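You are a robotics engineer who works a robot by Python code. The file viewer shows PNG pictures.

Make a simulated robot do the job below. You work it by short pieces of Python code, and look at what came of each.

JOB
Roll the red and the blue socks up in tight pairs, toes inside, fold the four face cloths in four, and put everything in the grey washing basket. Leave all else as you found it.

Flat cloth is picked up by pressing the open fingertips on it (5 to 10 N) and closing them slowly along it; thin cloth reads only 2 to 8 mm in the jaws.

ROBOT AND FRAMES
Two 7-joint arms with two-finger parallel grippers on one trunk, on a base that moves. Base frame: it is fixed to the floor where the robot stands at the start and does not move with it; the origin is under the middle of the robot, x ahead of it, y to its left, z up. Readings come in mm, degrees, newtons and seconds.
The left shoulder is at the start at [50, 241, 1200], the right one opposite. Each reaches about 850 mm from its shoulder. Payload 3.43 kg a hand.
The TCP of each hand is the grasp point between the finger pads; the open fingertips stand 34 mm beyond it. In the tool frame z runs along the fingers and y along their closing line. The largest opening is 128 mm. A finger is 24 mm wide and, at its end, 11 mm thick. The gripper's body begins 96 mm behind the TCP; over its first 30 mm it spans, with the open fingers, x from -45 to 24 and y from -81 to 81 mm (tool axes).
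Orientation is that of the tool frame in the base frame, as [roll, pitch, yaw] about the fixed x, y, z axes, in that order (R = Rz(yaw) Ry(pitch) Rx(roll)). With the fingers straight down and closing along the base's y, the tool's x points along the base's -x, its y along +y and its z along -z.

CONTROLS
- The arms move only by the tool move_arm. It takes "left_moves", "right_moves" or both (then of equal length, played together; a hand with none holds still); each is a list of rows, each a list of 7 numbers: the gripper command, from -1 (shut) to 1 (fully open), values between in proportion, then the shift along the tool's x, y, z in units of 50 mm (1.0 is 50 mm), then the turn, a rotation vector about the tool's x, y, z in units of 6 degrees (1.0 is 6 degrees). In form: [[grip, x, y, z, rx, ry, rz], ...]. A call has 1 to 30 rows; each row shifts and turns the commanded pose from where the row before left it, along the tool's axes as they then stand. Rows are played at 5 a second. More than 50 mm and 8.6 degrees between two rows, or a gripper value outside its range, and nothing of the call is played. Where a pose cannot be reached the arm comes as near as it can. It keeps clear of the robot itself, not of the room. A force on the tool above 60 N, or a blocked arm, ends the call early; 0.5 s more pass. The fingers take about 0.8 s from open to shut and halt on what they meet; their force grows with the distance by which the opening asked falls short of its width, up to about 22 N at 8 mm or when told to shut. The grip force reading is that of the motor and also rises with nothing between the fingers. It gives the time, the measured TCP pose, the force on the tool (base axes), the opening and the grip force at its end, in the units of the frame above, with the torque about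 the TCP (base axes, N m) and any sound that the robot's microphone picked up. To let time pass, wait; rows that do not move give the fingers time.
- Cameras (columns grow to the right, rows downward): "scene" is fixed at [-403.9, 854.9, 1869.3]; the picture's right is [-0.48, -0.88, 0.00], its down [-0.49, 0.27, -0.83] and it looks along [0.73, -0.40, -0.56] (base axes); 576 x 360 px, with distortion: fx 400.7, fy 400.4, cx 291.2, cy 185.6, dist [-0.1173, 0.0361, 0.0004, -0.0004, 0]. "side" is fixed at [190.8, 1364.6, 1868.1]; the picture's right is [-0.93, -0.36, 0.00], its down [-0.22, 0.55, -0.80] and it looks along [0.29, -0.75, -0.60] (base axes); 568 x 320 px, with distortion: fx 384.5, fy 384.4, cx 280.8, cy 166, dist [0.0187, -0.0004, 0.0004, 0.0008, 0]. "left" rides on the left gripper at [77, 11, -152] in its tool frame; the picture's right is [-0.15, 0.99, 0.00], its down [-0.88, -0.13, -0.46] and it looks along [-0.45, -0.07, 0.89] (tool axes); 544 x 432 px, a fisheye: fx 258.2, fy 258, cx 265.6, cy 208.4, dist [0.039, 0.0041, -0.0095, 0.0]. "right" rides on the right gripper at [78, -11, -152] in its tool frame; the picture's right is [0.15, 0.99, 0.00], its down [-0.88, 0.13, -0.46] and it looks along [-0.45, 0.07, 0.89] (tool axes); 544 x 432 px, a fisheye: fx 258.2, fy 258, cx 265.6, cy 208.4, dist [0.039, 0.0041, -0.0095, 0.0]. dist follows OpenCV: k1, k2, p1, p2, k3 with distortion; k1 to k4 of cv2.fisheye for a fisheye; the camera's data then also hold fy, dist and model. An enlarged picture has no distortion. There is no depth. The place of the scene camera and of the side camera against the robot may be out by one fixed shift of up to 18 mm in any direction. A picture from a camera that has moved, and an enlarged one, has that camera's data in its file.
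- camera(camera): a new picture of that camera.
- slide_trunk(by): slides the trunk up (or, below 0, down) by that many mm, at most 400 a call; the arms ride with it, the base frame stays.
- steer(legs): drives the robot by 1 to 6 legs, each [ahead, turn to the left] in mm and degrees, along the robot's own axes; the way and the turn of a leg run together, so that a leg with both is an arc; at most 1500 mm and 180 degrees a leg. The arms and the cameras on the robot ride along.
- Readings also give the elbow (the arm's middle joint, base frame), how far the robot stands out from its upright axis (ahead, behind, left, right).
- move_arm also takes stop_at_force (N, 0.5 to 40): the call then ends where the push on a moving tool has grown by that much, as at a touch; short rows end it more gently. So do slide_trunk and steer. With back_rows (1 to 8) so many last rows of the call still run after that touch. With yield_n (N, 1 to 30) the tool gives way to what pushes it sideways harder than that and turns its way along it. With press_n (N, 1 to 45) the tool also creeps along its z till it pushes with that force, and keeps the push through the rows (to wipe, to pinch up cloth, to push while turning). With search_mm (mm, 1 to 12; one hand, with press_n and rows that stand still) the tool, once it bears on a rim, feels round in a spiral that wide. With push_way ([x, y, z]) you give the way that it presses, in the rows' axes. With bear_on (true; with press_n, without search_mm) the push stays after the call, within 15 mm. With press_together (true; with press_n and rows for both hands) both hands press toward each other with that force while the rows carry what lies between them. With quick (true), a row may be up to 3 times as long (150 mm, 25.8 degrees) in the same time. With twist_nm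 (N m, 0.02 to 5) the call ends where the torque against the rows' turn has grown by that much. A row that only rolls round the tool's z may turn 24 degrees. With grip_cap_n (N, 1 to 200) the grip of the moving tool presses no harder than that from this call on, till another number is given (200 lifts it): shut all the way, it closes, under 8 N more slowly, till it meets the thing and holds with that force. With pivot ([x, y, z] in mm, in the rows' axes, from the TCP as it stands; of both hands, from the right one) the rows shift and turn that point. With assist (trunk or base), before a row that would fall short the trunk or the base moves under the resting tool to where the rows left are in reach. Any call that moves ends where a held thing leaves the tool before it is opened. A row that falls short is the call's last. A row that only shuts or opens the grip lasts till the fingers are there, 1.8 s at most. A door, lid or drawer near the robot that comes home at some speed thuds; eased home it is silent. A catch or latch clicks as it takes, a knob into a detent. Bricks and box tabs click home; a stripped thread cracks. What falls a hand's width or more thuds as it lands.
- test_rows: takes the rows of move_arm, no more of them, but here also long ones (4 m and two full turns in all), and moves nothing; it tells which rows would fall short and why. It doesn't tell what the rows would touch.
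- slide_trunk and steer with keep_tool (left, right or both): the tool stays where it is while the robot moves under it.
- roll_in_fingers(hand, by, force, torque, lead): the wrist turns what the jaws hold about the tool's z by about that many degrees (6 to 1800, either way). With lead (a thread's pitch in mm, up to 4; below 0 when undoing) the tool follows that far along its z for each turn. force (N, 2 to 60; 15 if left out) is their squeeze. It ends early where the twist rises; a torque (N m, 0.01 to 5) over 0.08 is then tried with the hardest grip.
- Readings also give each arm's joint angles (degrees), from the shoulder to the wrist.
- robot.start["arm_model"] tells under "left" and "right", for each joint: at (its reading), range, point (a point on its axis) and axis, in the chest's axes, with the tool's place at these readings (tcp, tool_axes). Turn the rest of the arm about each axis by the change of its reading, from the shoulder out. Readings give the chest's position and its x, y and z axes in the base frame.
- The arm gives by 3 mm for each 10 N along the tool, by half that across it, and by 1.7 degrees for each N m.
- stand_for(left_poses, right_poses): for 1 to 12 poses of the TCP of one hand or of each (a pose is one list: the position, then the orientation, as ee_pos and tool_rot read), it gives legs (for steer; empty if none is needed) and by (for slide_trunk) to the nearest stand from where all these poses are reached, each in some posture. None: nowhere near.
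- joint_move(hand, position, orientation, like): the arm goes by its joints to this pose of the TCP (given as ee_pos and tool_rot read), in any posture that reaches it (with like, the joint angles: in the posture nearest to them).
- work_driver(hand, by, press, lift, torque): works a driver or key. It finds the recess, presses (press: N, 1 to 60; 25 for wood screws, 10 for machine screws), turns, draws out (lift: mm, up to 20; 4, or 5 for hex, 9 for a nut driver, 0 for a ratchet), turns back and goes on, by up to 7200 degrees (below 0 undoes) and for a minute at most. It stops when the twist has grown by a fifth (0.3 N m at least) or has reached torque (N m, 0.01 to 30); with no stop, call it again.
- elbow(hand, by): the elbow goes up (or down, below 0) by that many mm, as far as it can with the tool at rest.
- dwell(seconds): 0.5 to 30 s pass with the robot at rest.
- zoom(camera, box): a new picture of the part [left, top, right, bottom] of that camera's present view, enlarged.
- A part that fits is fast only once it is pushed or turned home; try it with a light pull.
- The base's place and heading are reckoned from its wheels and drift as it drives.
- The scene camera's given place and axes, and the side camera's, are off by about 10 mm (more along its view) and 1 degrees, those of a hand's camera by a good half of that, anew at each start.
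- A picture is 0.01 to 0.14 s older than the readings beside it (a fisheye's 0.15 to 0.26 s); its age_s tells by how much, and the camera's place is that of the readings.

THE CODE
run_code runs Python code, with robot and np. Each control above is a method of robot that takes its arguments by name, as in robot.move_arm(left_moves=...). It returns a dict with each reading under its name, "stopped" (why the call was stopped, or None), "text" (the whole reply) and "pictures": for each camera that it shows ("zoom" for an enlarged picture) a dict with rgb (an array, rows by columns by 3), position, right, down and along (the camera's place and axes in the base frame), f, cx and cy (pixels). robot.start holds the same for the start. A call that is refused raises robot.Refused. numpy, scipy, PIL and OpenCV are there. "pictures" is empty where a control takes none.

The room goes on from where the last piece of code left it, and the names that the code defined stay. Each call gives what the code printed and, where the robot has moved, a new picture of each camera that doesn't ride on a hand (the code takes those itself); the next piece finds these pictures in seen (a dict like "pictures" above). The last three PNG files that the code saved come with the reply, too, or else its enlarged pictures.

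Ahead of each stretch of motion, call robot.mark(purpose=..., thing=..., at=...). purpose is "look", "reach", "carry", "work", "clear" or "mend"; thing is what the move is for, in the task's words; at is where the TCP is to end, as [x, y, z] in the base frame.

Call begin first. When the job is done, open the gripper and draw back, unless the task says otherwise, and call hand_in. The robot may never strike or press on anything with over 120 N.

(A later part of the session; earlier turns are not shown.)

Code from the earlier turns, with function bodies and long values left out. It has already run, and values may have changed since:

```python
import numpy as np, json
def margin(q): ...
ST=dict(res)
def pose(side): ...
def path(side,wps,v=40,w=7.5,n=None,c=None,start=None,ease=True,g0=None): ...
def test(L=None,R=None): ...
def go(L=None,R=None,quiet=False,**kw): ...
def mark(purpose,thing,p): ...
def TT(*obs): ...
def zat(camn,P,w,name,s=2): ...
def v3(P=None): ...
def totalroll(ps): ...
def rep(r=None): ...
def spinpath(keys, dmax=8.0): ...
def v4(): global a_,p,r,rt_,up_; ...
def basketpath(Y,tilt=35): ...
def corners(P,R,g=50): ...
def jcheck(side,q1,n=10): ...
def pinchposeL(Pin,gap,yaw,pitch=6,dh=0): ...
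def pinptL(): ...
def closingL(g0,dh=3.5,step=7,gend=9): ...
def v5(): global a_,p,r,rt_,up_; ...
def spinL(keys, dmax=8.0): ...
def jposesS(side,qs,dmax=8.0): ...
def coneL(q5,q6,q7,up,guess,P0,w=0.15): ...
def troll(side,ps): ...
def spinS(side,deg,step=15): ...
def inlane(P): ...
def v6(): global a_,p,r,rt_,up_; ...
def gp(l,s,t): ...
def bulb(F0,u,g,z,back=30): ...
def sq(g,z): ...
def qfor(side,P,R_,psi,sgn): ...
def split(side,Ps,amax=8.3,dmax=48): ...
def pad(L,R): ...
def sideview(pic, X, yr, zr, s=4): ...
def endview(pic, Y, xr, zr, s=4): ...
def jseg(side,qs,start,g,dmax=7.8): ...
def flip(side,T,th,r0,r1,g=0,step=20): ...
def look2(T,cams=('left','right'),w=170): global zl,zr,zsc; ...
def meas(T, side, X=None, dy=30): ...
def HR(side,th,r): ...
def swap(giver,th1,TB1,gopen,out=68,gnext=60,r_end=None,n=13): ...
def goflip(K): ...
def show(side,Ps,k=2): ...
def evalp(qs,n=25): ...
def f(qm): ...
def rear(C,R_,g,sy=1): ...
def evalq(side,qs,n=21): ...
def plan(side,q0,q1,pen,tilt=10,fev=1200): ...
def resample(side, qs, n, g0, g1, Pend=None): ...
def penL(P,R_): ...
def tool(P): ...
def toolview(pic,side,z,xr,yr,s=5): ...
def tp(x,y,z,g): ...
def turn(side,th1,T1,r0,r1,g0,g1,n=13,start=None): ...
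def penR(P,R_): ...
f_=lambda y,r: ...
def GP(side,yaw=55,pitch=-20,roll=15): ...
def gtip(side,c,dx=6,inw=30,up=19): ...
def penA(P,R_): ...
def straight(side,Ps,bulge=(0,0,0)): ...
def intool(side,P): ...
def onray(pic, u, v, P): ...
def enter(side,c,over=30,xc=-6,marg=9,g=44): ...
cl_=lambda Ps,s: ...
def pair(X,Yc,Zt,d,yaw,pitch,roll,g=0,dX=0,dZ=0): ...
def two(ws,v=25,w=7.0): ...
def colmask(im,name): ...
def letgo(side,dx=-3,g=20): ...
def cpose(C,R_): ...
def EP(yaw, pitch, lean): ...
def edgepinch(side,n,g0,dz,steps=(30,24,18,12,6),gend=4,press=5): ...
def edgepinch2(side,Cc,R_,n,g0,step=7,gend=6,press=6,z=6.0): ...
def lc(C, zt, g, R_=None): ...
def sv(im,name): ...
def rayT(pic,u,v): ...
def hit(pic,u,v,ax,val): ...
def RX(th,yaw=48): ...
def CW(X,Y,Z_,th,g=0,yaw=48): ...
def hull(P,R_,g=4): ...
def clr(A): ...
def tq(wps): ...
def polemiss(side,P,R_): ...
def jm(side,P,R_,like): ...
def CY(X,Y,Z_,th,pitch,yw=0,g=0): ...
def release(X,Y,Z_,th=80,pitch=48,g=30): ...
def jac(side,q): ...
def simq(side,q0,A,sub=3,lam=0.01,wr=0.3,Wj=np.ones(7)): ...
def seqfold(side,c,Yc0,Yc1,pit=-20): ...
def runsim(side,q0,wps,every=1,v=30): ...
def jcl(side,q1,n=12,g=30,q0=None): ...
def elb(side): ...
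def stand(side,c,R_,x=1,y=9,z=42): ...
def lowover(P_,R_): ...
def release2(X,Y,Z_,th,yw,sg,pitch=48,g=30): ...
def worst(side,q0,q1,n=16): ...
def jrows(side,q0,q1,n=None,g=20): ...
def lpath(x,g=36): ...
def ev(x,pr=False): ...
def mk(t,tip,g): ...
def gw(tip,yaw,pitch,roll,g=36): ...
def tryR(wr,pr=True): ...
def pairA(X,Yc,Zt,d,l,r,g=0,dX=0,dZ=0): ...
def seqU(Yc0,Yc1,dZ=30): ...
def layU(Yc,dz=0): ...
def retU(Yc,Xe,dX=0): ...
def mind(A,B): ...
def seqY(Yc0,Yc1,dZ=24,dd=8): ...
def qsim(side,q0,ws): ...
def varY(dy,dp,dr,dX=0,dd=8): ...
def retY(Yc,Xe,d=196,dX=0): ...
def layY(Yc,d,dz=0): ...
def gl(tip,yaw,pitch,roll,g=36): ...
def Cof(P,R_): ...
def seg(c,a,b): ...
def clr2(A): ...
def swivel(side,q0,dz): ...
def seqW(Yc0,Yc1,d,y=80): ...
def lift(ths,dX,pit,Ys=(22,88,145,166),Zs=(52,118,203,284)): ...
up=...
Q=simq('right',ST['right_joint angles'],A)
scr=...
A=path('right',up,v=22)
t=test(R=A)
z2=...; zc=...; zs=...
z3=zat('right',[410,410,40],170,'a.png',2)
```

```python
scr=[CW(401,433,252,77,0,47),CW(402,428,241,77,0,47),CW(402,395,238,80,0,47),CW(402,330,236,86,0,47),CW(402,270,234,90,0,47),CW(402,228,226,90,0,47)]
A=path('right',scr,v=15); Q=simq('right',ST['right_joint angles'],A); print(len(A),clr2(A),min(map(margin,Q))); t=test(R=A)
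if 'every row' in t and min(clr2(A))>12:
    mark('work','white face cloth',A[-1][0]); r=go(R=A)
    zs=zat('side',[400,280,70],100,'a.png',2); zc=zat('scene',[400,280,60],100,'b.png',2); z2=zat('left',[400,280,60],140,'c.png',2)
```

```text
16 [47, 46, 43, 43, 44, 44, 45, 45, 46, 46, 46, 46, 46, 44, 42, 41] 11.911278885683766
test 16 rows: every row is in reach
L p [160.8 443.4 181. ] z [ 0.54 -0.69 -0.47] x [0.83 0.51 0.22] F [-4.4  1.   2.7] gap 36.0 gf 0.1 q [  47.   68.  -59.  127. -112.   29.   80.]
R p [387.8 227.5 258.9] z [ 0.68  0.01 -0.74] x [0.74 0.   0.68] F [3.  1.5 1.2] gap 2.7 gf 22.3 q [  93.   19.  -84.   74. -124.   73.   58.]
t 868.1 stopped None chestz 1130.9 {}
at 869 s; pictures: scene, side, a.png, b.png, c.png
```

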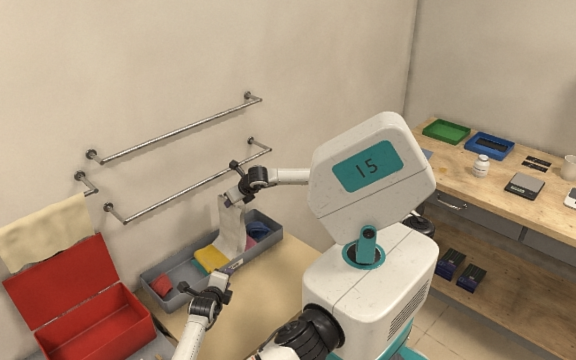

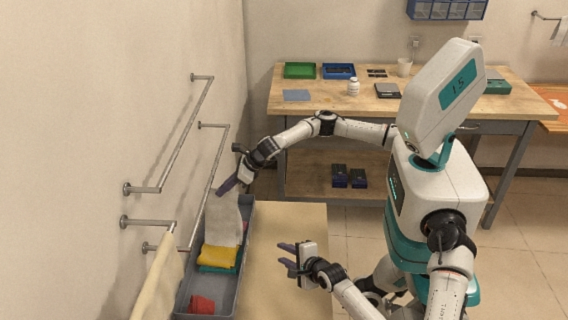

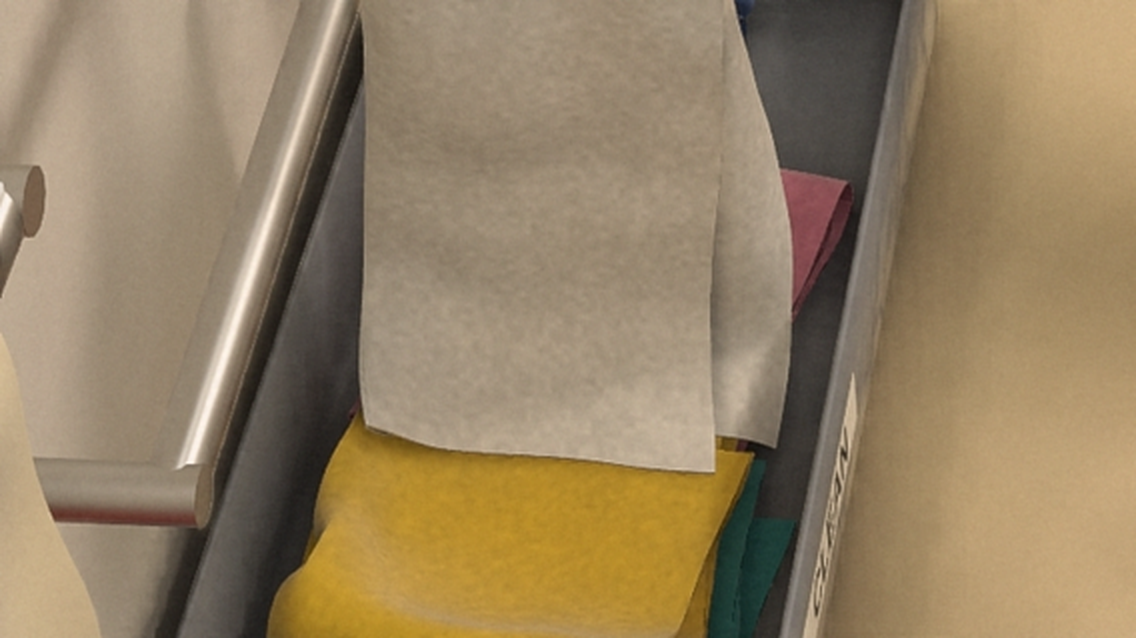

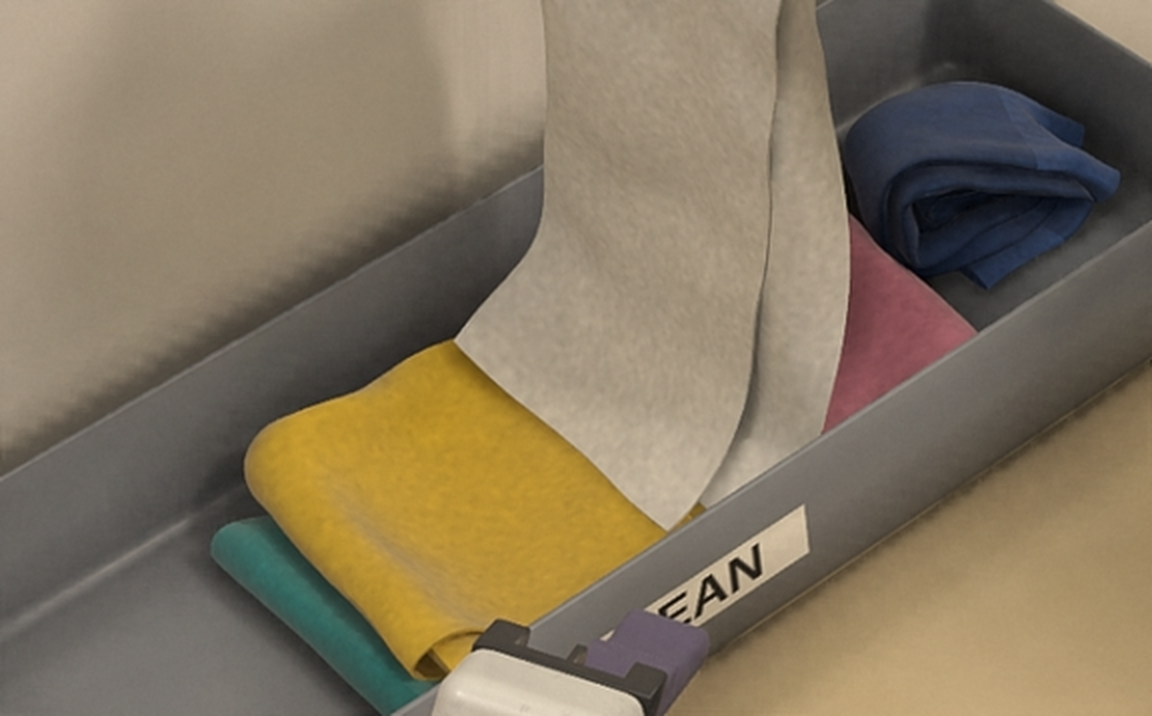

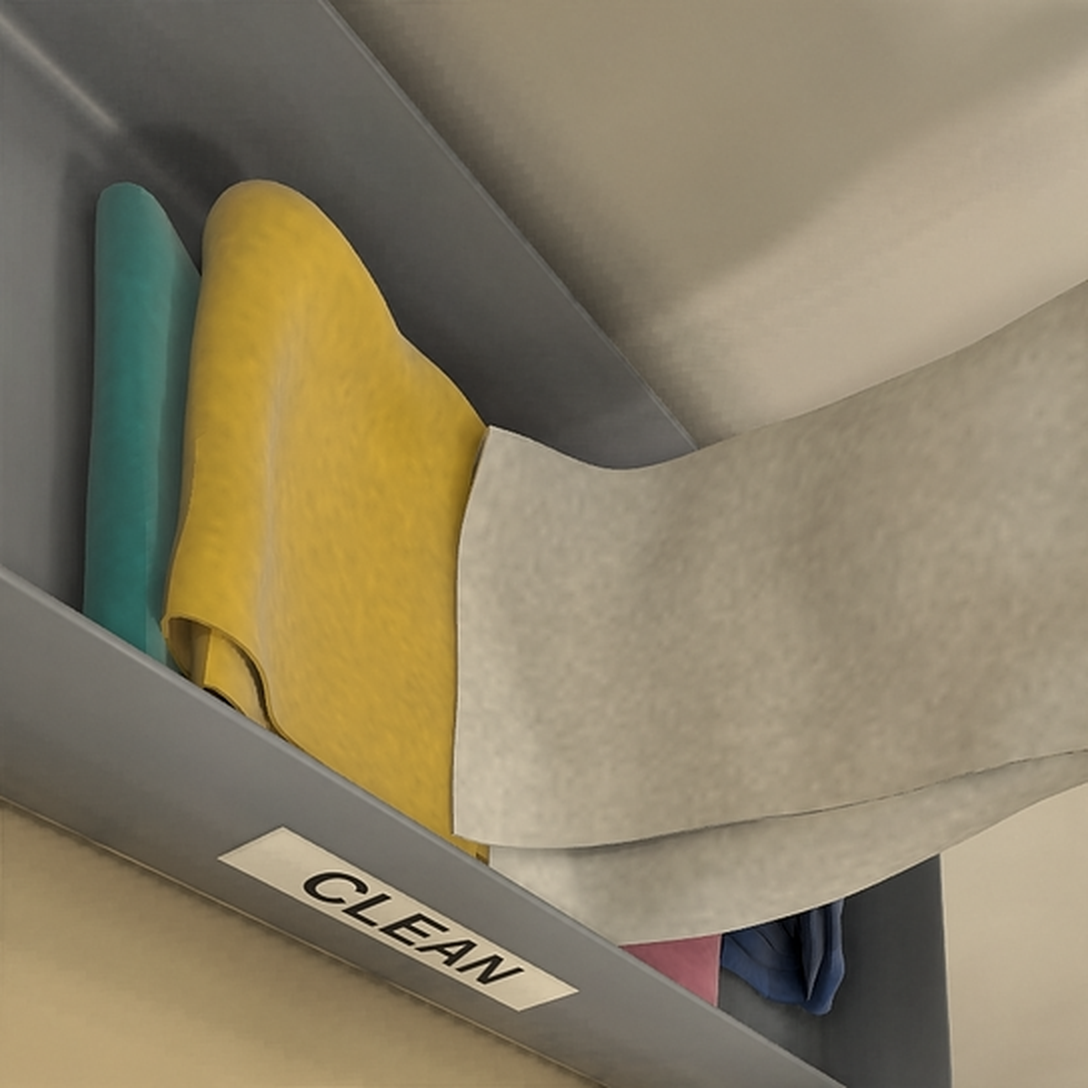

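```python
z3=zat('right',[400,270,40],170,'a.png',2)
print('B',hit(zs,714,472,2,28),'A',hit(zs,775,447,2,22),'far',hit(zs,366,428,2,45),'yellow corner',hit(zs,755,453,2,25))
print('L cam B',hit(z2,454,832,2,28),'far',hit(z2,490,427,2,45))
```

```text
B [352.2 301.9  28. ] A [335. 285.  22.] far [464.3 304.8  45. ] yellow corner [340.6 290.5  25. ]
L cam B [353.5 287.4  28. ] far [466.9 288.   45. ]
at 869 s; pictures: a.png
```

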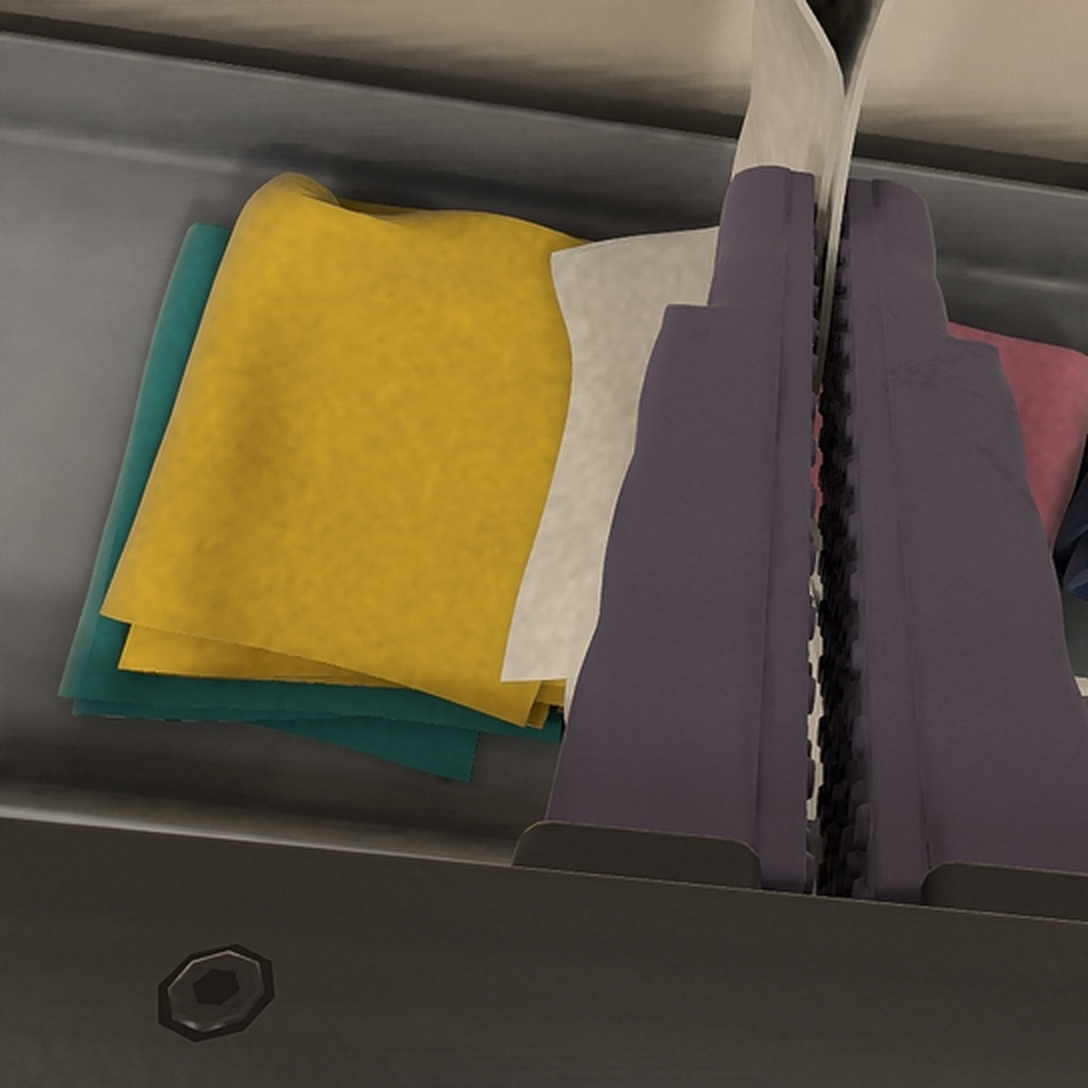

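```python
lay=[CW(404,200,217,90,0,48),CW(405,178,194,90,0,48),CW(406,158,162,90,0,48),CW(407,147,128,90,0,48)]
A=path('right',lay,v=15); Q=simq('right',ST['right_joint angles'],A); print(len(A),clr2(A),min(map(margin,Q))); t=test(R=A)
if 'every row' in t and min(clr2(A))>10:
    mark('work','white face cloth',A[-1][0]); r=go(R=A)
    zs=zat('side',[400,210,60],100,'a.png',2); zc=zat('scene',[400,200,50],100,'b.png',2); z3=zat('right',[400,210,20],220,'c.png',2)
```

```text
10 [38, 33, 27, 17, 11, 12, 20, 28, 38, 43] 34.73197735633576
test 10 rows: every row is in reach
L p [160.8 443.4 181. ] z [ 0.54 -0.69 -0.47] x [0.83 0.51 0.22] F [-4.5  0.8  2.4] gap 36.0 gf 0.0 q [  47.   68.  -59.  127. -112.   29.   80.]
R p [393.3 146.2 162.3] z [ 0.67 -0.   -0.74] x [ 0.74 -0.    0.67] F [ 0.5 -0.9  1.2] gap 2.7 gf 22.1 q [  83.   30.  -87.   78. -130.   62.   57.]
t 871.0 stopped None chestz 1130.9 {}
at 871 s; pictures: scene, side, a.png, b.png, c.png
```

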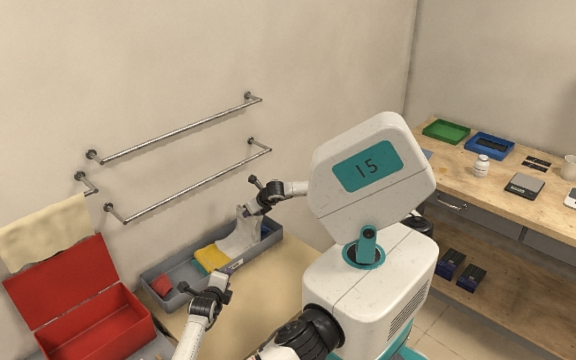

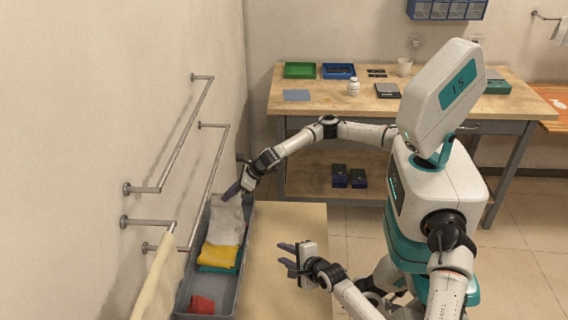

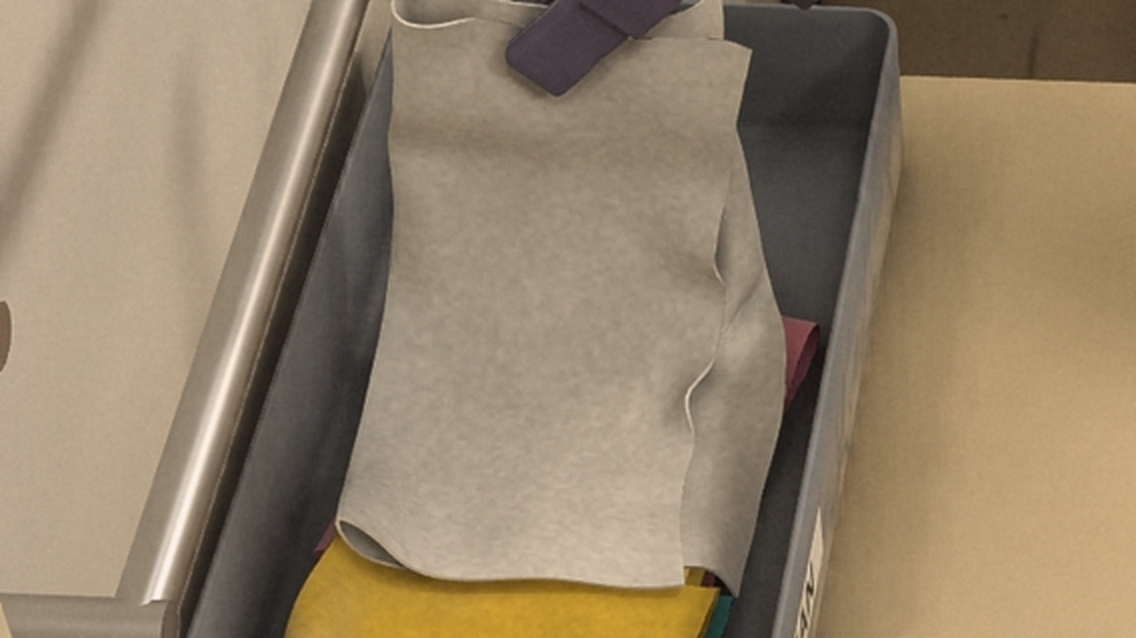

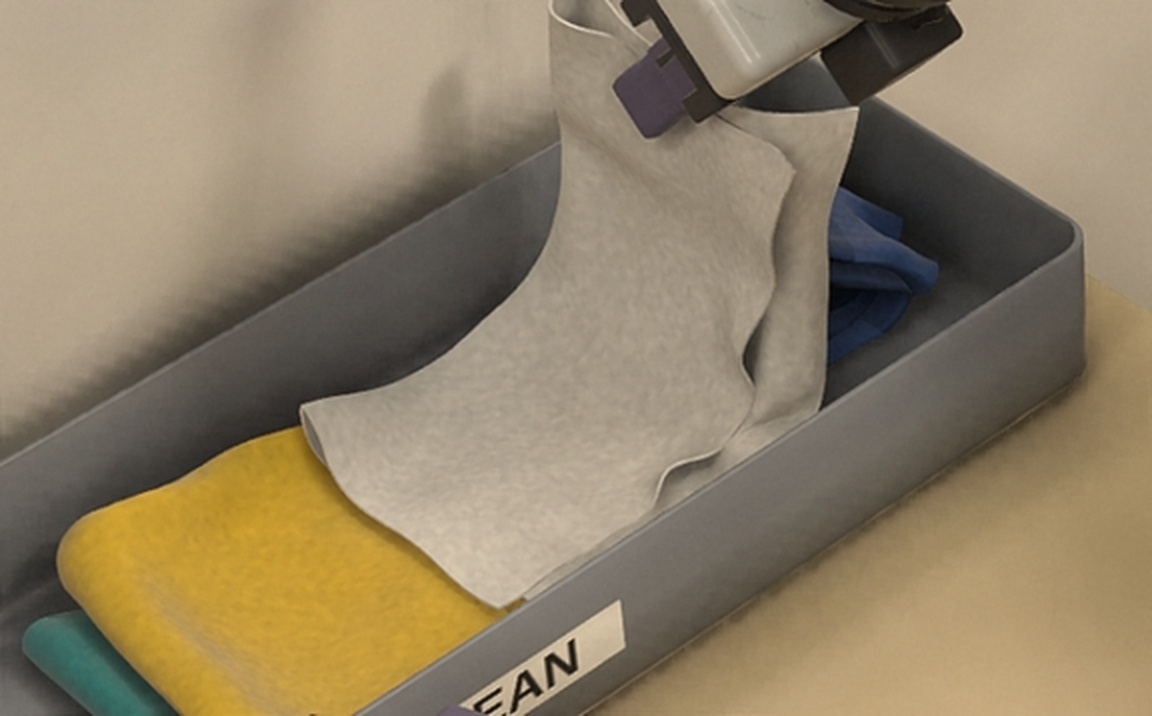

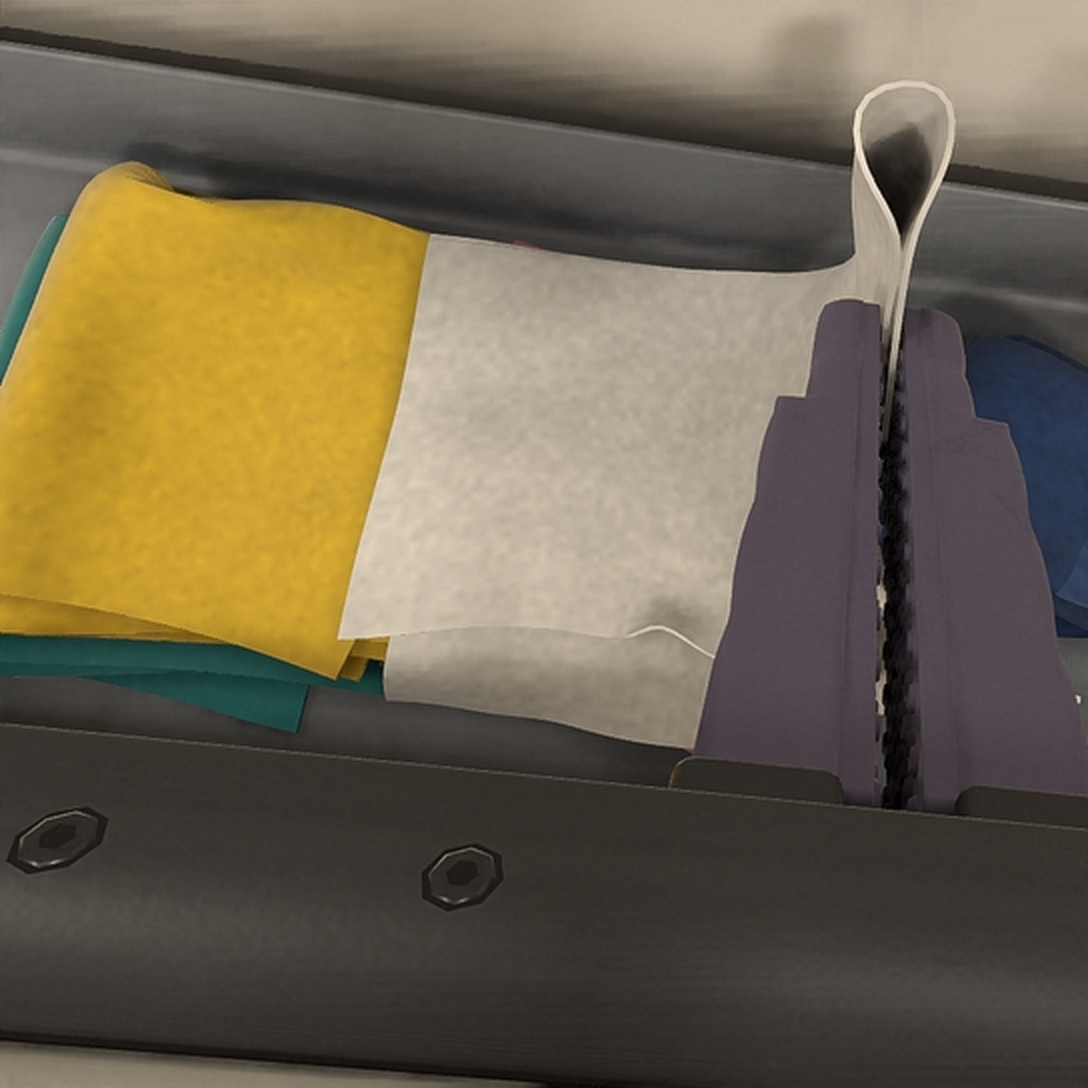

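```python
print('B',hit(z3,339,638,2,30),'A',hit(z3,385,698,2,20),'mid',hit(z3,390,440,2,32),'far',hit(z3,429,235,2,50),'A side',hit(z3,690,747,2,20),'B side',hit(z3,600,636,2,24),'far side',hit(z3,750,271,2,35))
print(TT((z3,429,235),(zc,303,407)),TT((z3,339,638),(zc,502,609)))
```

```text
B [355.7 278.4  30. ] A [341.1 266.7  20. ] mid [410.7 276.3  32. ] far [466.3 271.3  50. ] A side [335.9 182.2  20. ] B side [363.4 211.1  24. ] far side [474.2 183.1  35. ]
(array([470. , 275.6,  36.7]), [1.9, 1.9]) (array([354.6, 281.7,  19.1]), [1.6, 1.6])
at 871 s; pictures: none, as the robot has not moved
```

```python
back=[CY(408,174,108,94,47),CY(409,208,86,99,47),CY(410,231,64,103,47),CY(410,240,50,105,47)]
A=path('right',back,v=14); w,RA=release2(410,240,50,105,0,1,pitch=47); Q=simq('right',ST['right_joint angles'],A+RA); print(len(A),clr(A),clr(RA),Q[-1].round(),min(map(margin,Q))); t=test(R=A+RA)
print(min(mind([(pose('left')[0],pose('left')[1],36)]*len(A+RA),A+RA)))
if 'every row' in t and min(clr(A+RA)[1])>12 and min(clr(A)[0])>15:
    mark('work','white face cloth',A[-1][0]); r=go(R=A)
    zs=zat('side',[400,220,30],80,'a.png',2); zc=zat('scene',[400,220,30],80,'b.png',2); z3=zat('right',[410,225,30],240,'c.png',2)
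```

```text
11 ([46, 51, 56, 61, 66, 71, 77, 84, 92, 102, 108], [104, 99, 94, 89, 84, 79, 74, 68, 62, 54, 47]) ([108, 109, 111, 109, 105, 97, 85, 76, 72], [47, 45, 44, 45, 49, 54, 62, 70, 75]) [  84.    7.  -93.   68. -139.   77.   64.] 21.805976857346053
test 20 rows: every row is in reach
57
L p [160.8 443.4 181. ] z [ 0.54 -0.69 -0.47] x [0.83 0.51 0.22] F [-4.3  1.1  2.6] gap 36.0 gf 0.1 q [  47.   68.  -59.  127. -112.   30.   80.]
R p [395.1 248.7  81.7] z [ 0.68 -0.19 -0.71] x [0.73 0.18 0.66] F [ 3.1 -0.7  2.2] gap 2.7 gf 22.3 q [  79.    5.  -96.   58. -142.   67.   63.]
t 873.7 stopped None chestz 1130.4 {}
at 874 s; pictures: scene, side, a.png, b.png, c.png
```

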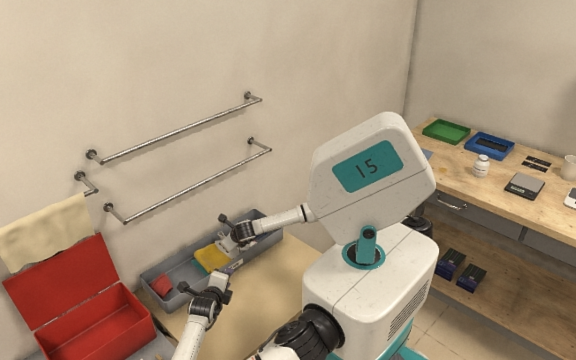

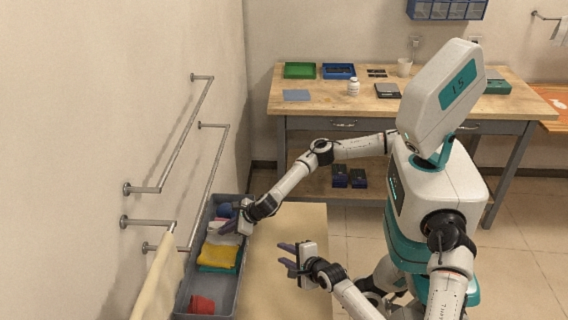

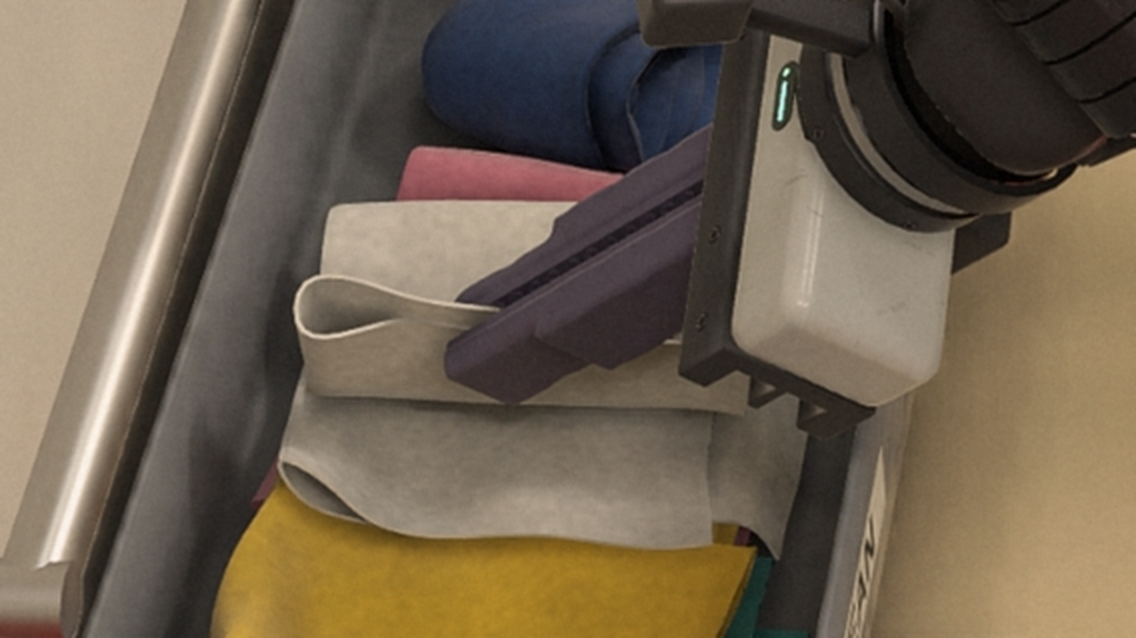

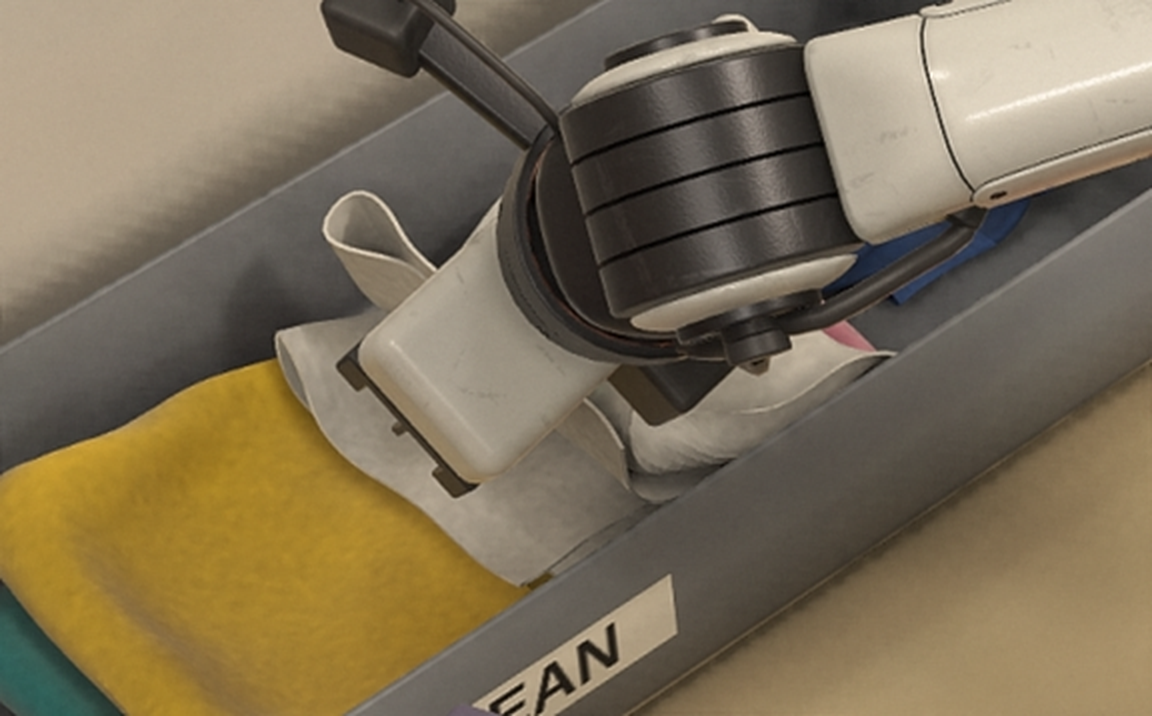

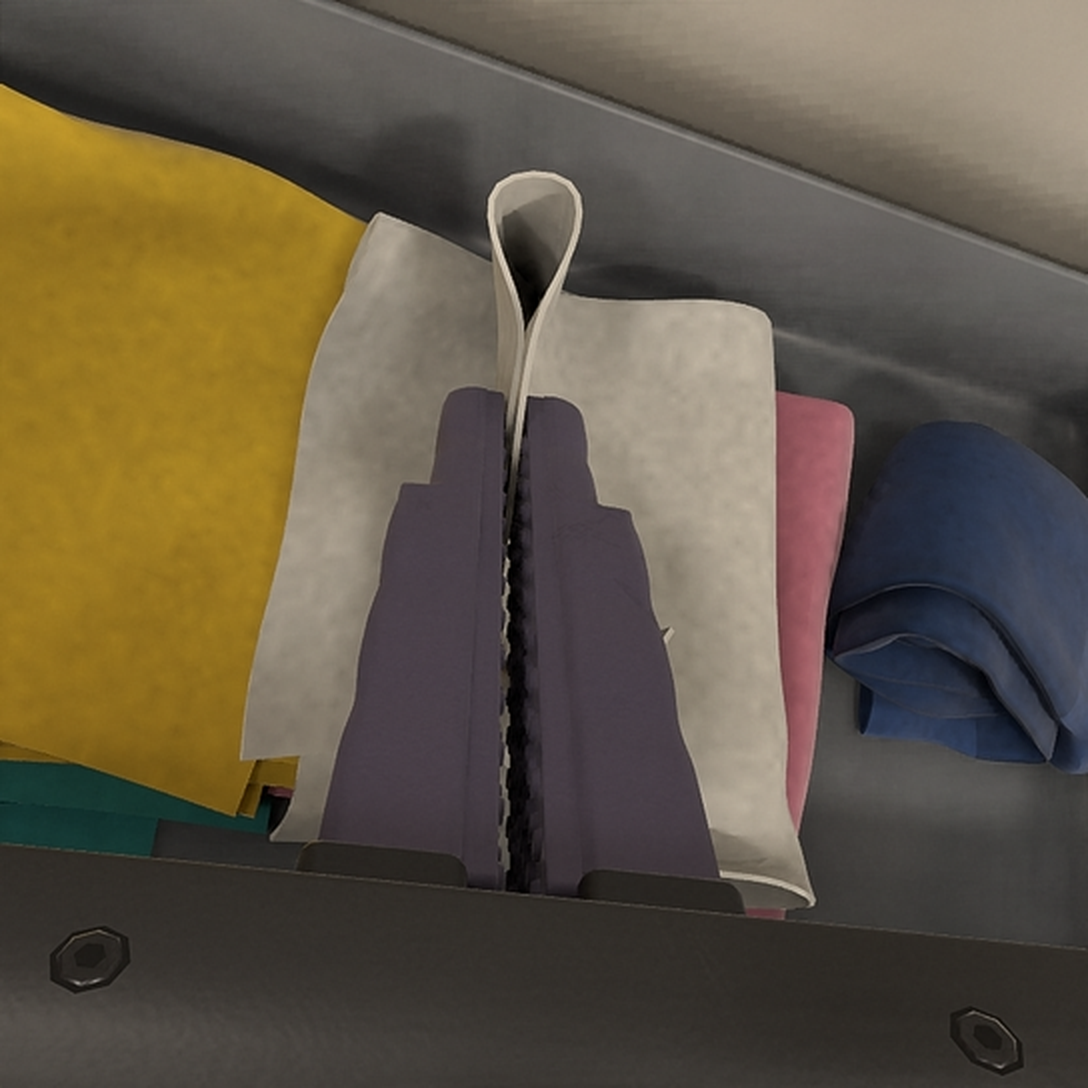

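```python
P0,R0=pose('right'); y=R0[:,1]*np.sign(R0[1,1])
RA=[(P0+y*1,R0,0),(P0+y*7,R0,16),(P0+y*14+[0,0,1],R0,30),(P0+y*15+[0,2,3],R0,30)]
RA+=[(P0+y*15+np.array(d_),R0,30) for d_ in((0,8,5),(0,14,8),(-1,19,14),(-5,21,28),(-11,18,48),(-20,10,68),(-26,4,80))]
print(clr(RA),min(mind([(pose('left')[0],pose('left')[1],36)]*len(RA),RA))); t=test(R=RA)
if 'every row' in t:
    mark('clear','white face cloth',RA[-1][0]); r=go(R=RA)
    zs=zat('side',[400,220,30],80,'a.png',2); zc=zat('scene',[400,220,30],80,'b.png',2); z3=zat('right',[410,225,30],240,'c.png',2)
```

```text
([108, 110, 111, 109, 107, 104, 99, 89, 76, 68, 64], [47, 45, 44, 46, 48, 50, 53, 60, 70, 78, 83]) 50
test 11 rows: every row is in reach
L p [160.9 443.5 180.9] z [ 0.54 -0.69 -0.47] x [0.83 0.51 0.22] F [-4.3  0.9  2.7] gap 36.0 gf 0.0 q [  47.   68.  -59.  127. -112.   30.   80.]
R p [368.7 267.2 157.6] z [ 0.68 -0.19 -0.71] x [0.73 0.18 0.66] F [1.9 0.7 0.6] gap 29.9 gf 0.1 q [  86.    7.  -93.   69. -138.   78.   63.]
t 876.9 stopped None chestz 1130.4 {}
at 877 s; pictures: scene, side, a.png, b.png, c.png
```

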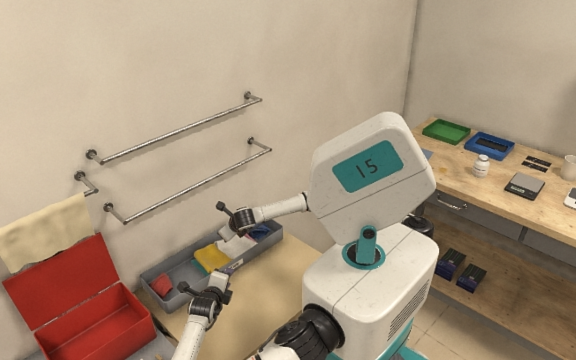

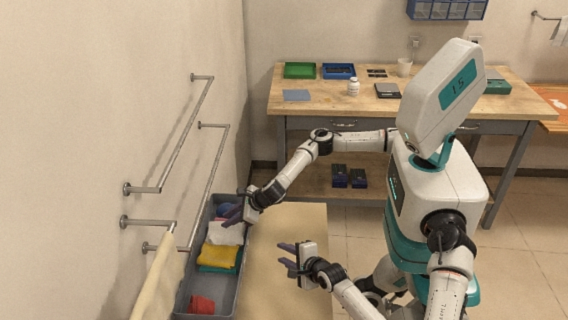

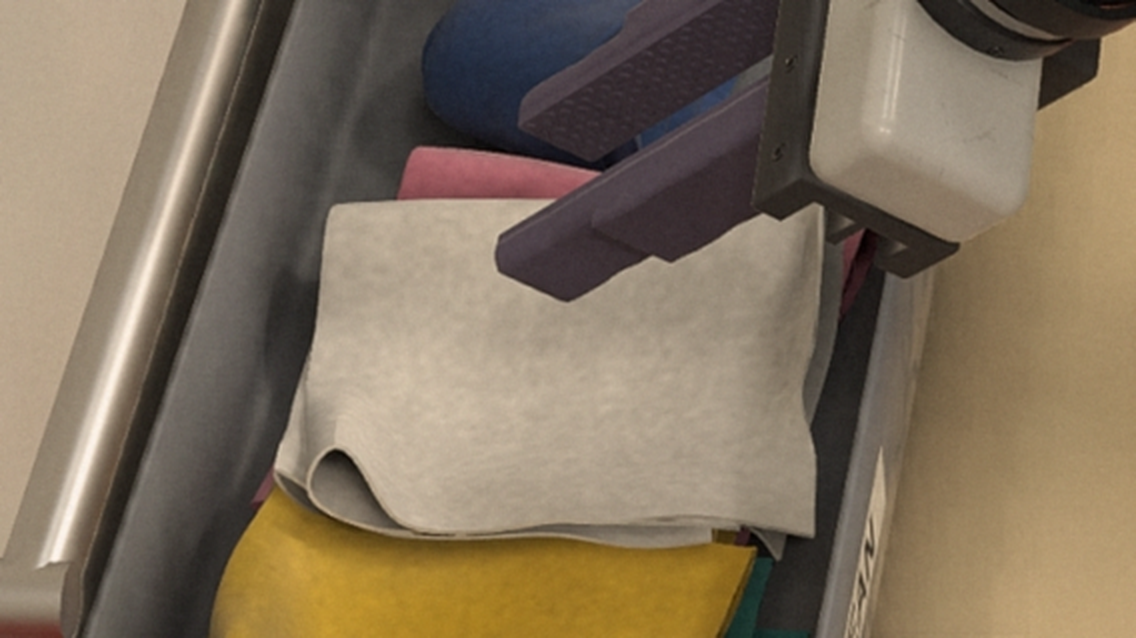

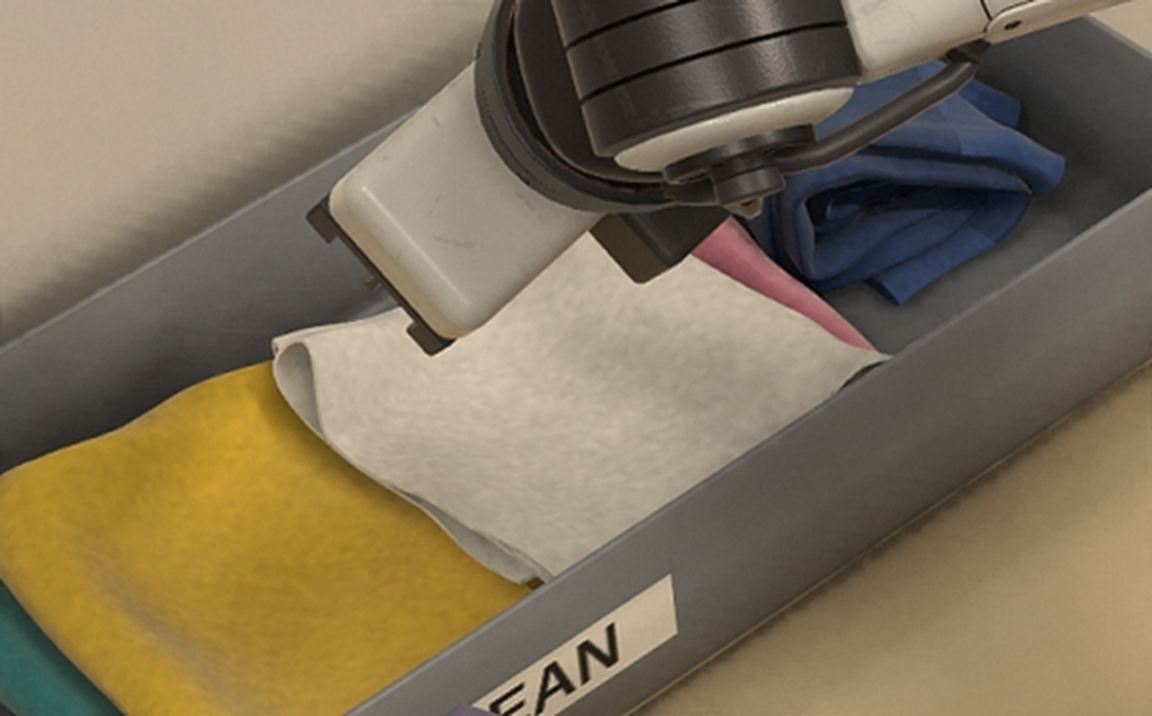

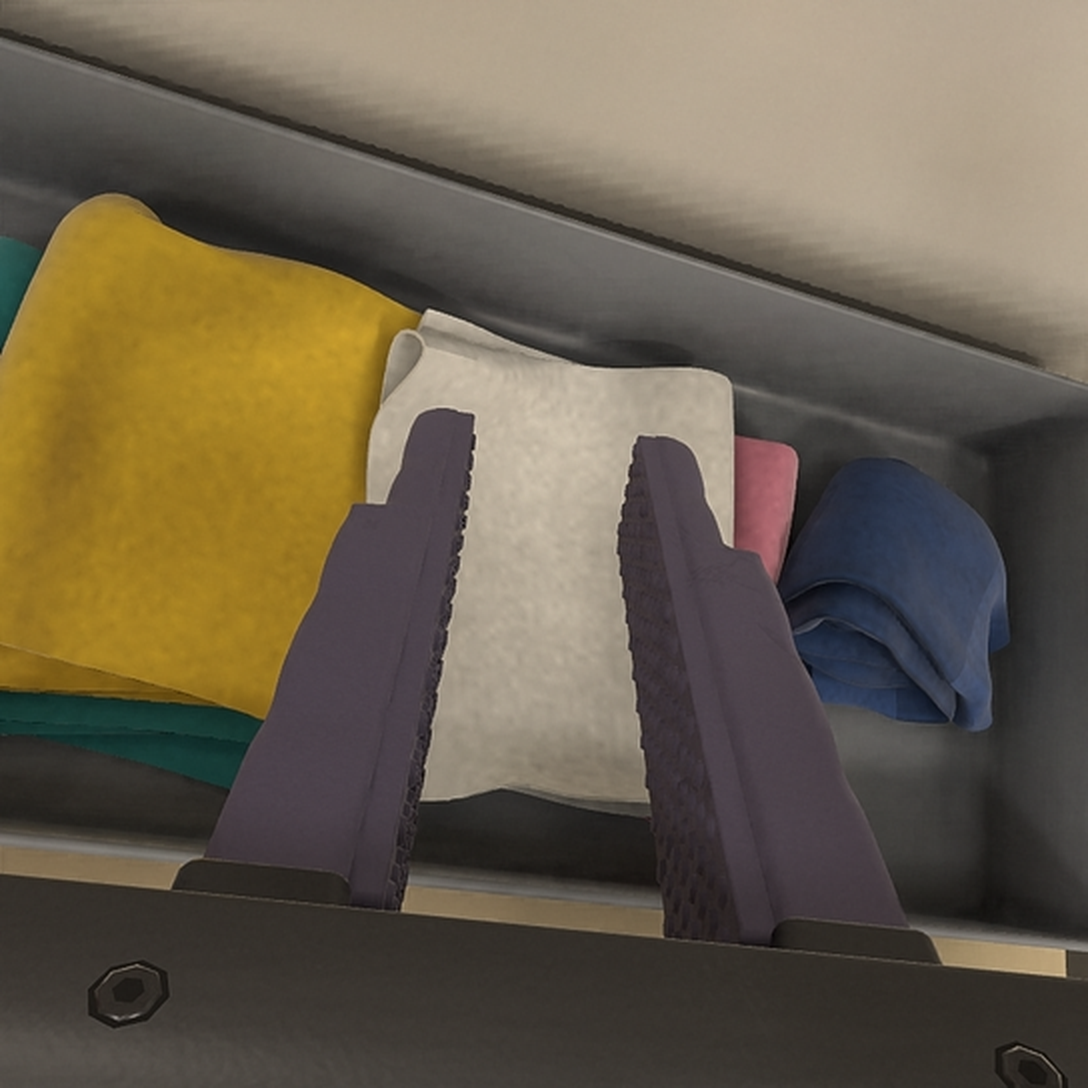

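```python
A=path('right',[CY(345,225,175,98,48,0,50),CY(285,185,225,92,48,0,70)],v=22); Q=simq('right',ST['right_joint angles'],A); print(len(A),clr2(A),Q[-1].round(),min(map(margin,Q))); t=test(R=A)
if 'every row' in t:
    mark('clear','white face cloth',A[-1][0]); r=go(R=A)
    zs=zat('side',[405,300,30],170,'a.png',2); zc=zat('scene',[405,310,30],170,'b.png',2); z3=zat('right',[410,230,30],230,'c.png',2)
```

```text
9 [62, 59, 62, 70, 81, 95, 110, 127, 136] [  92.   35.  -81.  107. -126.   87.   70.] 26.72988636940002
test 9 rows: every row is in reach
L p [160.9 443.5 181. ] z [ 0.54 -0.69 -0.47] x [0.83 0.51 0.22] F [-4.4  0.7  2.9] gap 36.0 gf 0.1 q [  46.   68.  -59.  127. -112.   29.   80.]
R p [272.1 186.7 259.3] z [ 0.66 -0.02 -0.75] x [0.75 0.02 0.66] F [ 2.9 -1.2  0.3] gap 70.7 gf 0.0 q [  92.   35.  -82.  107. -126.   86.   70.]
t 879.4 stopped None chestz 1132.7 {}
at 879 s; pictures: scene, side, a.png, b.png, c.png
```

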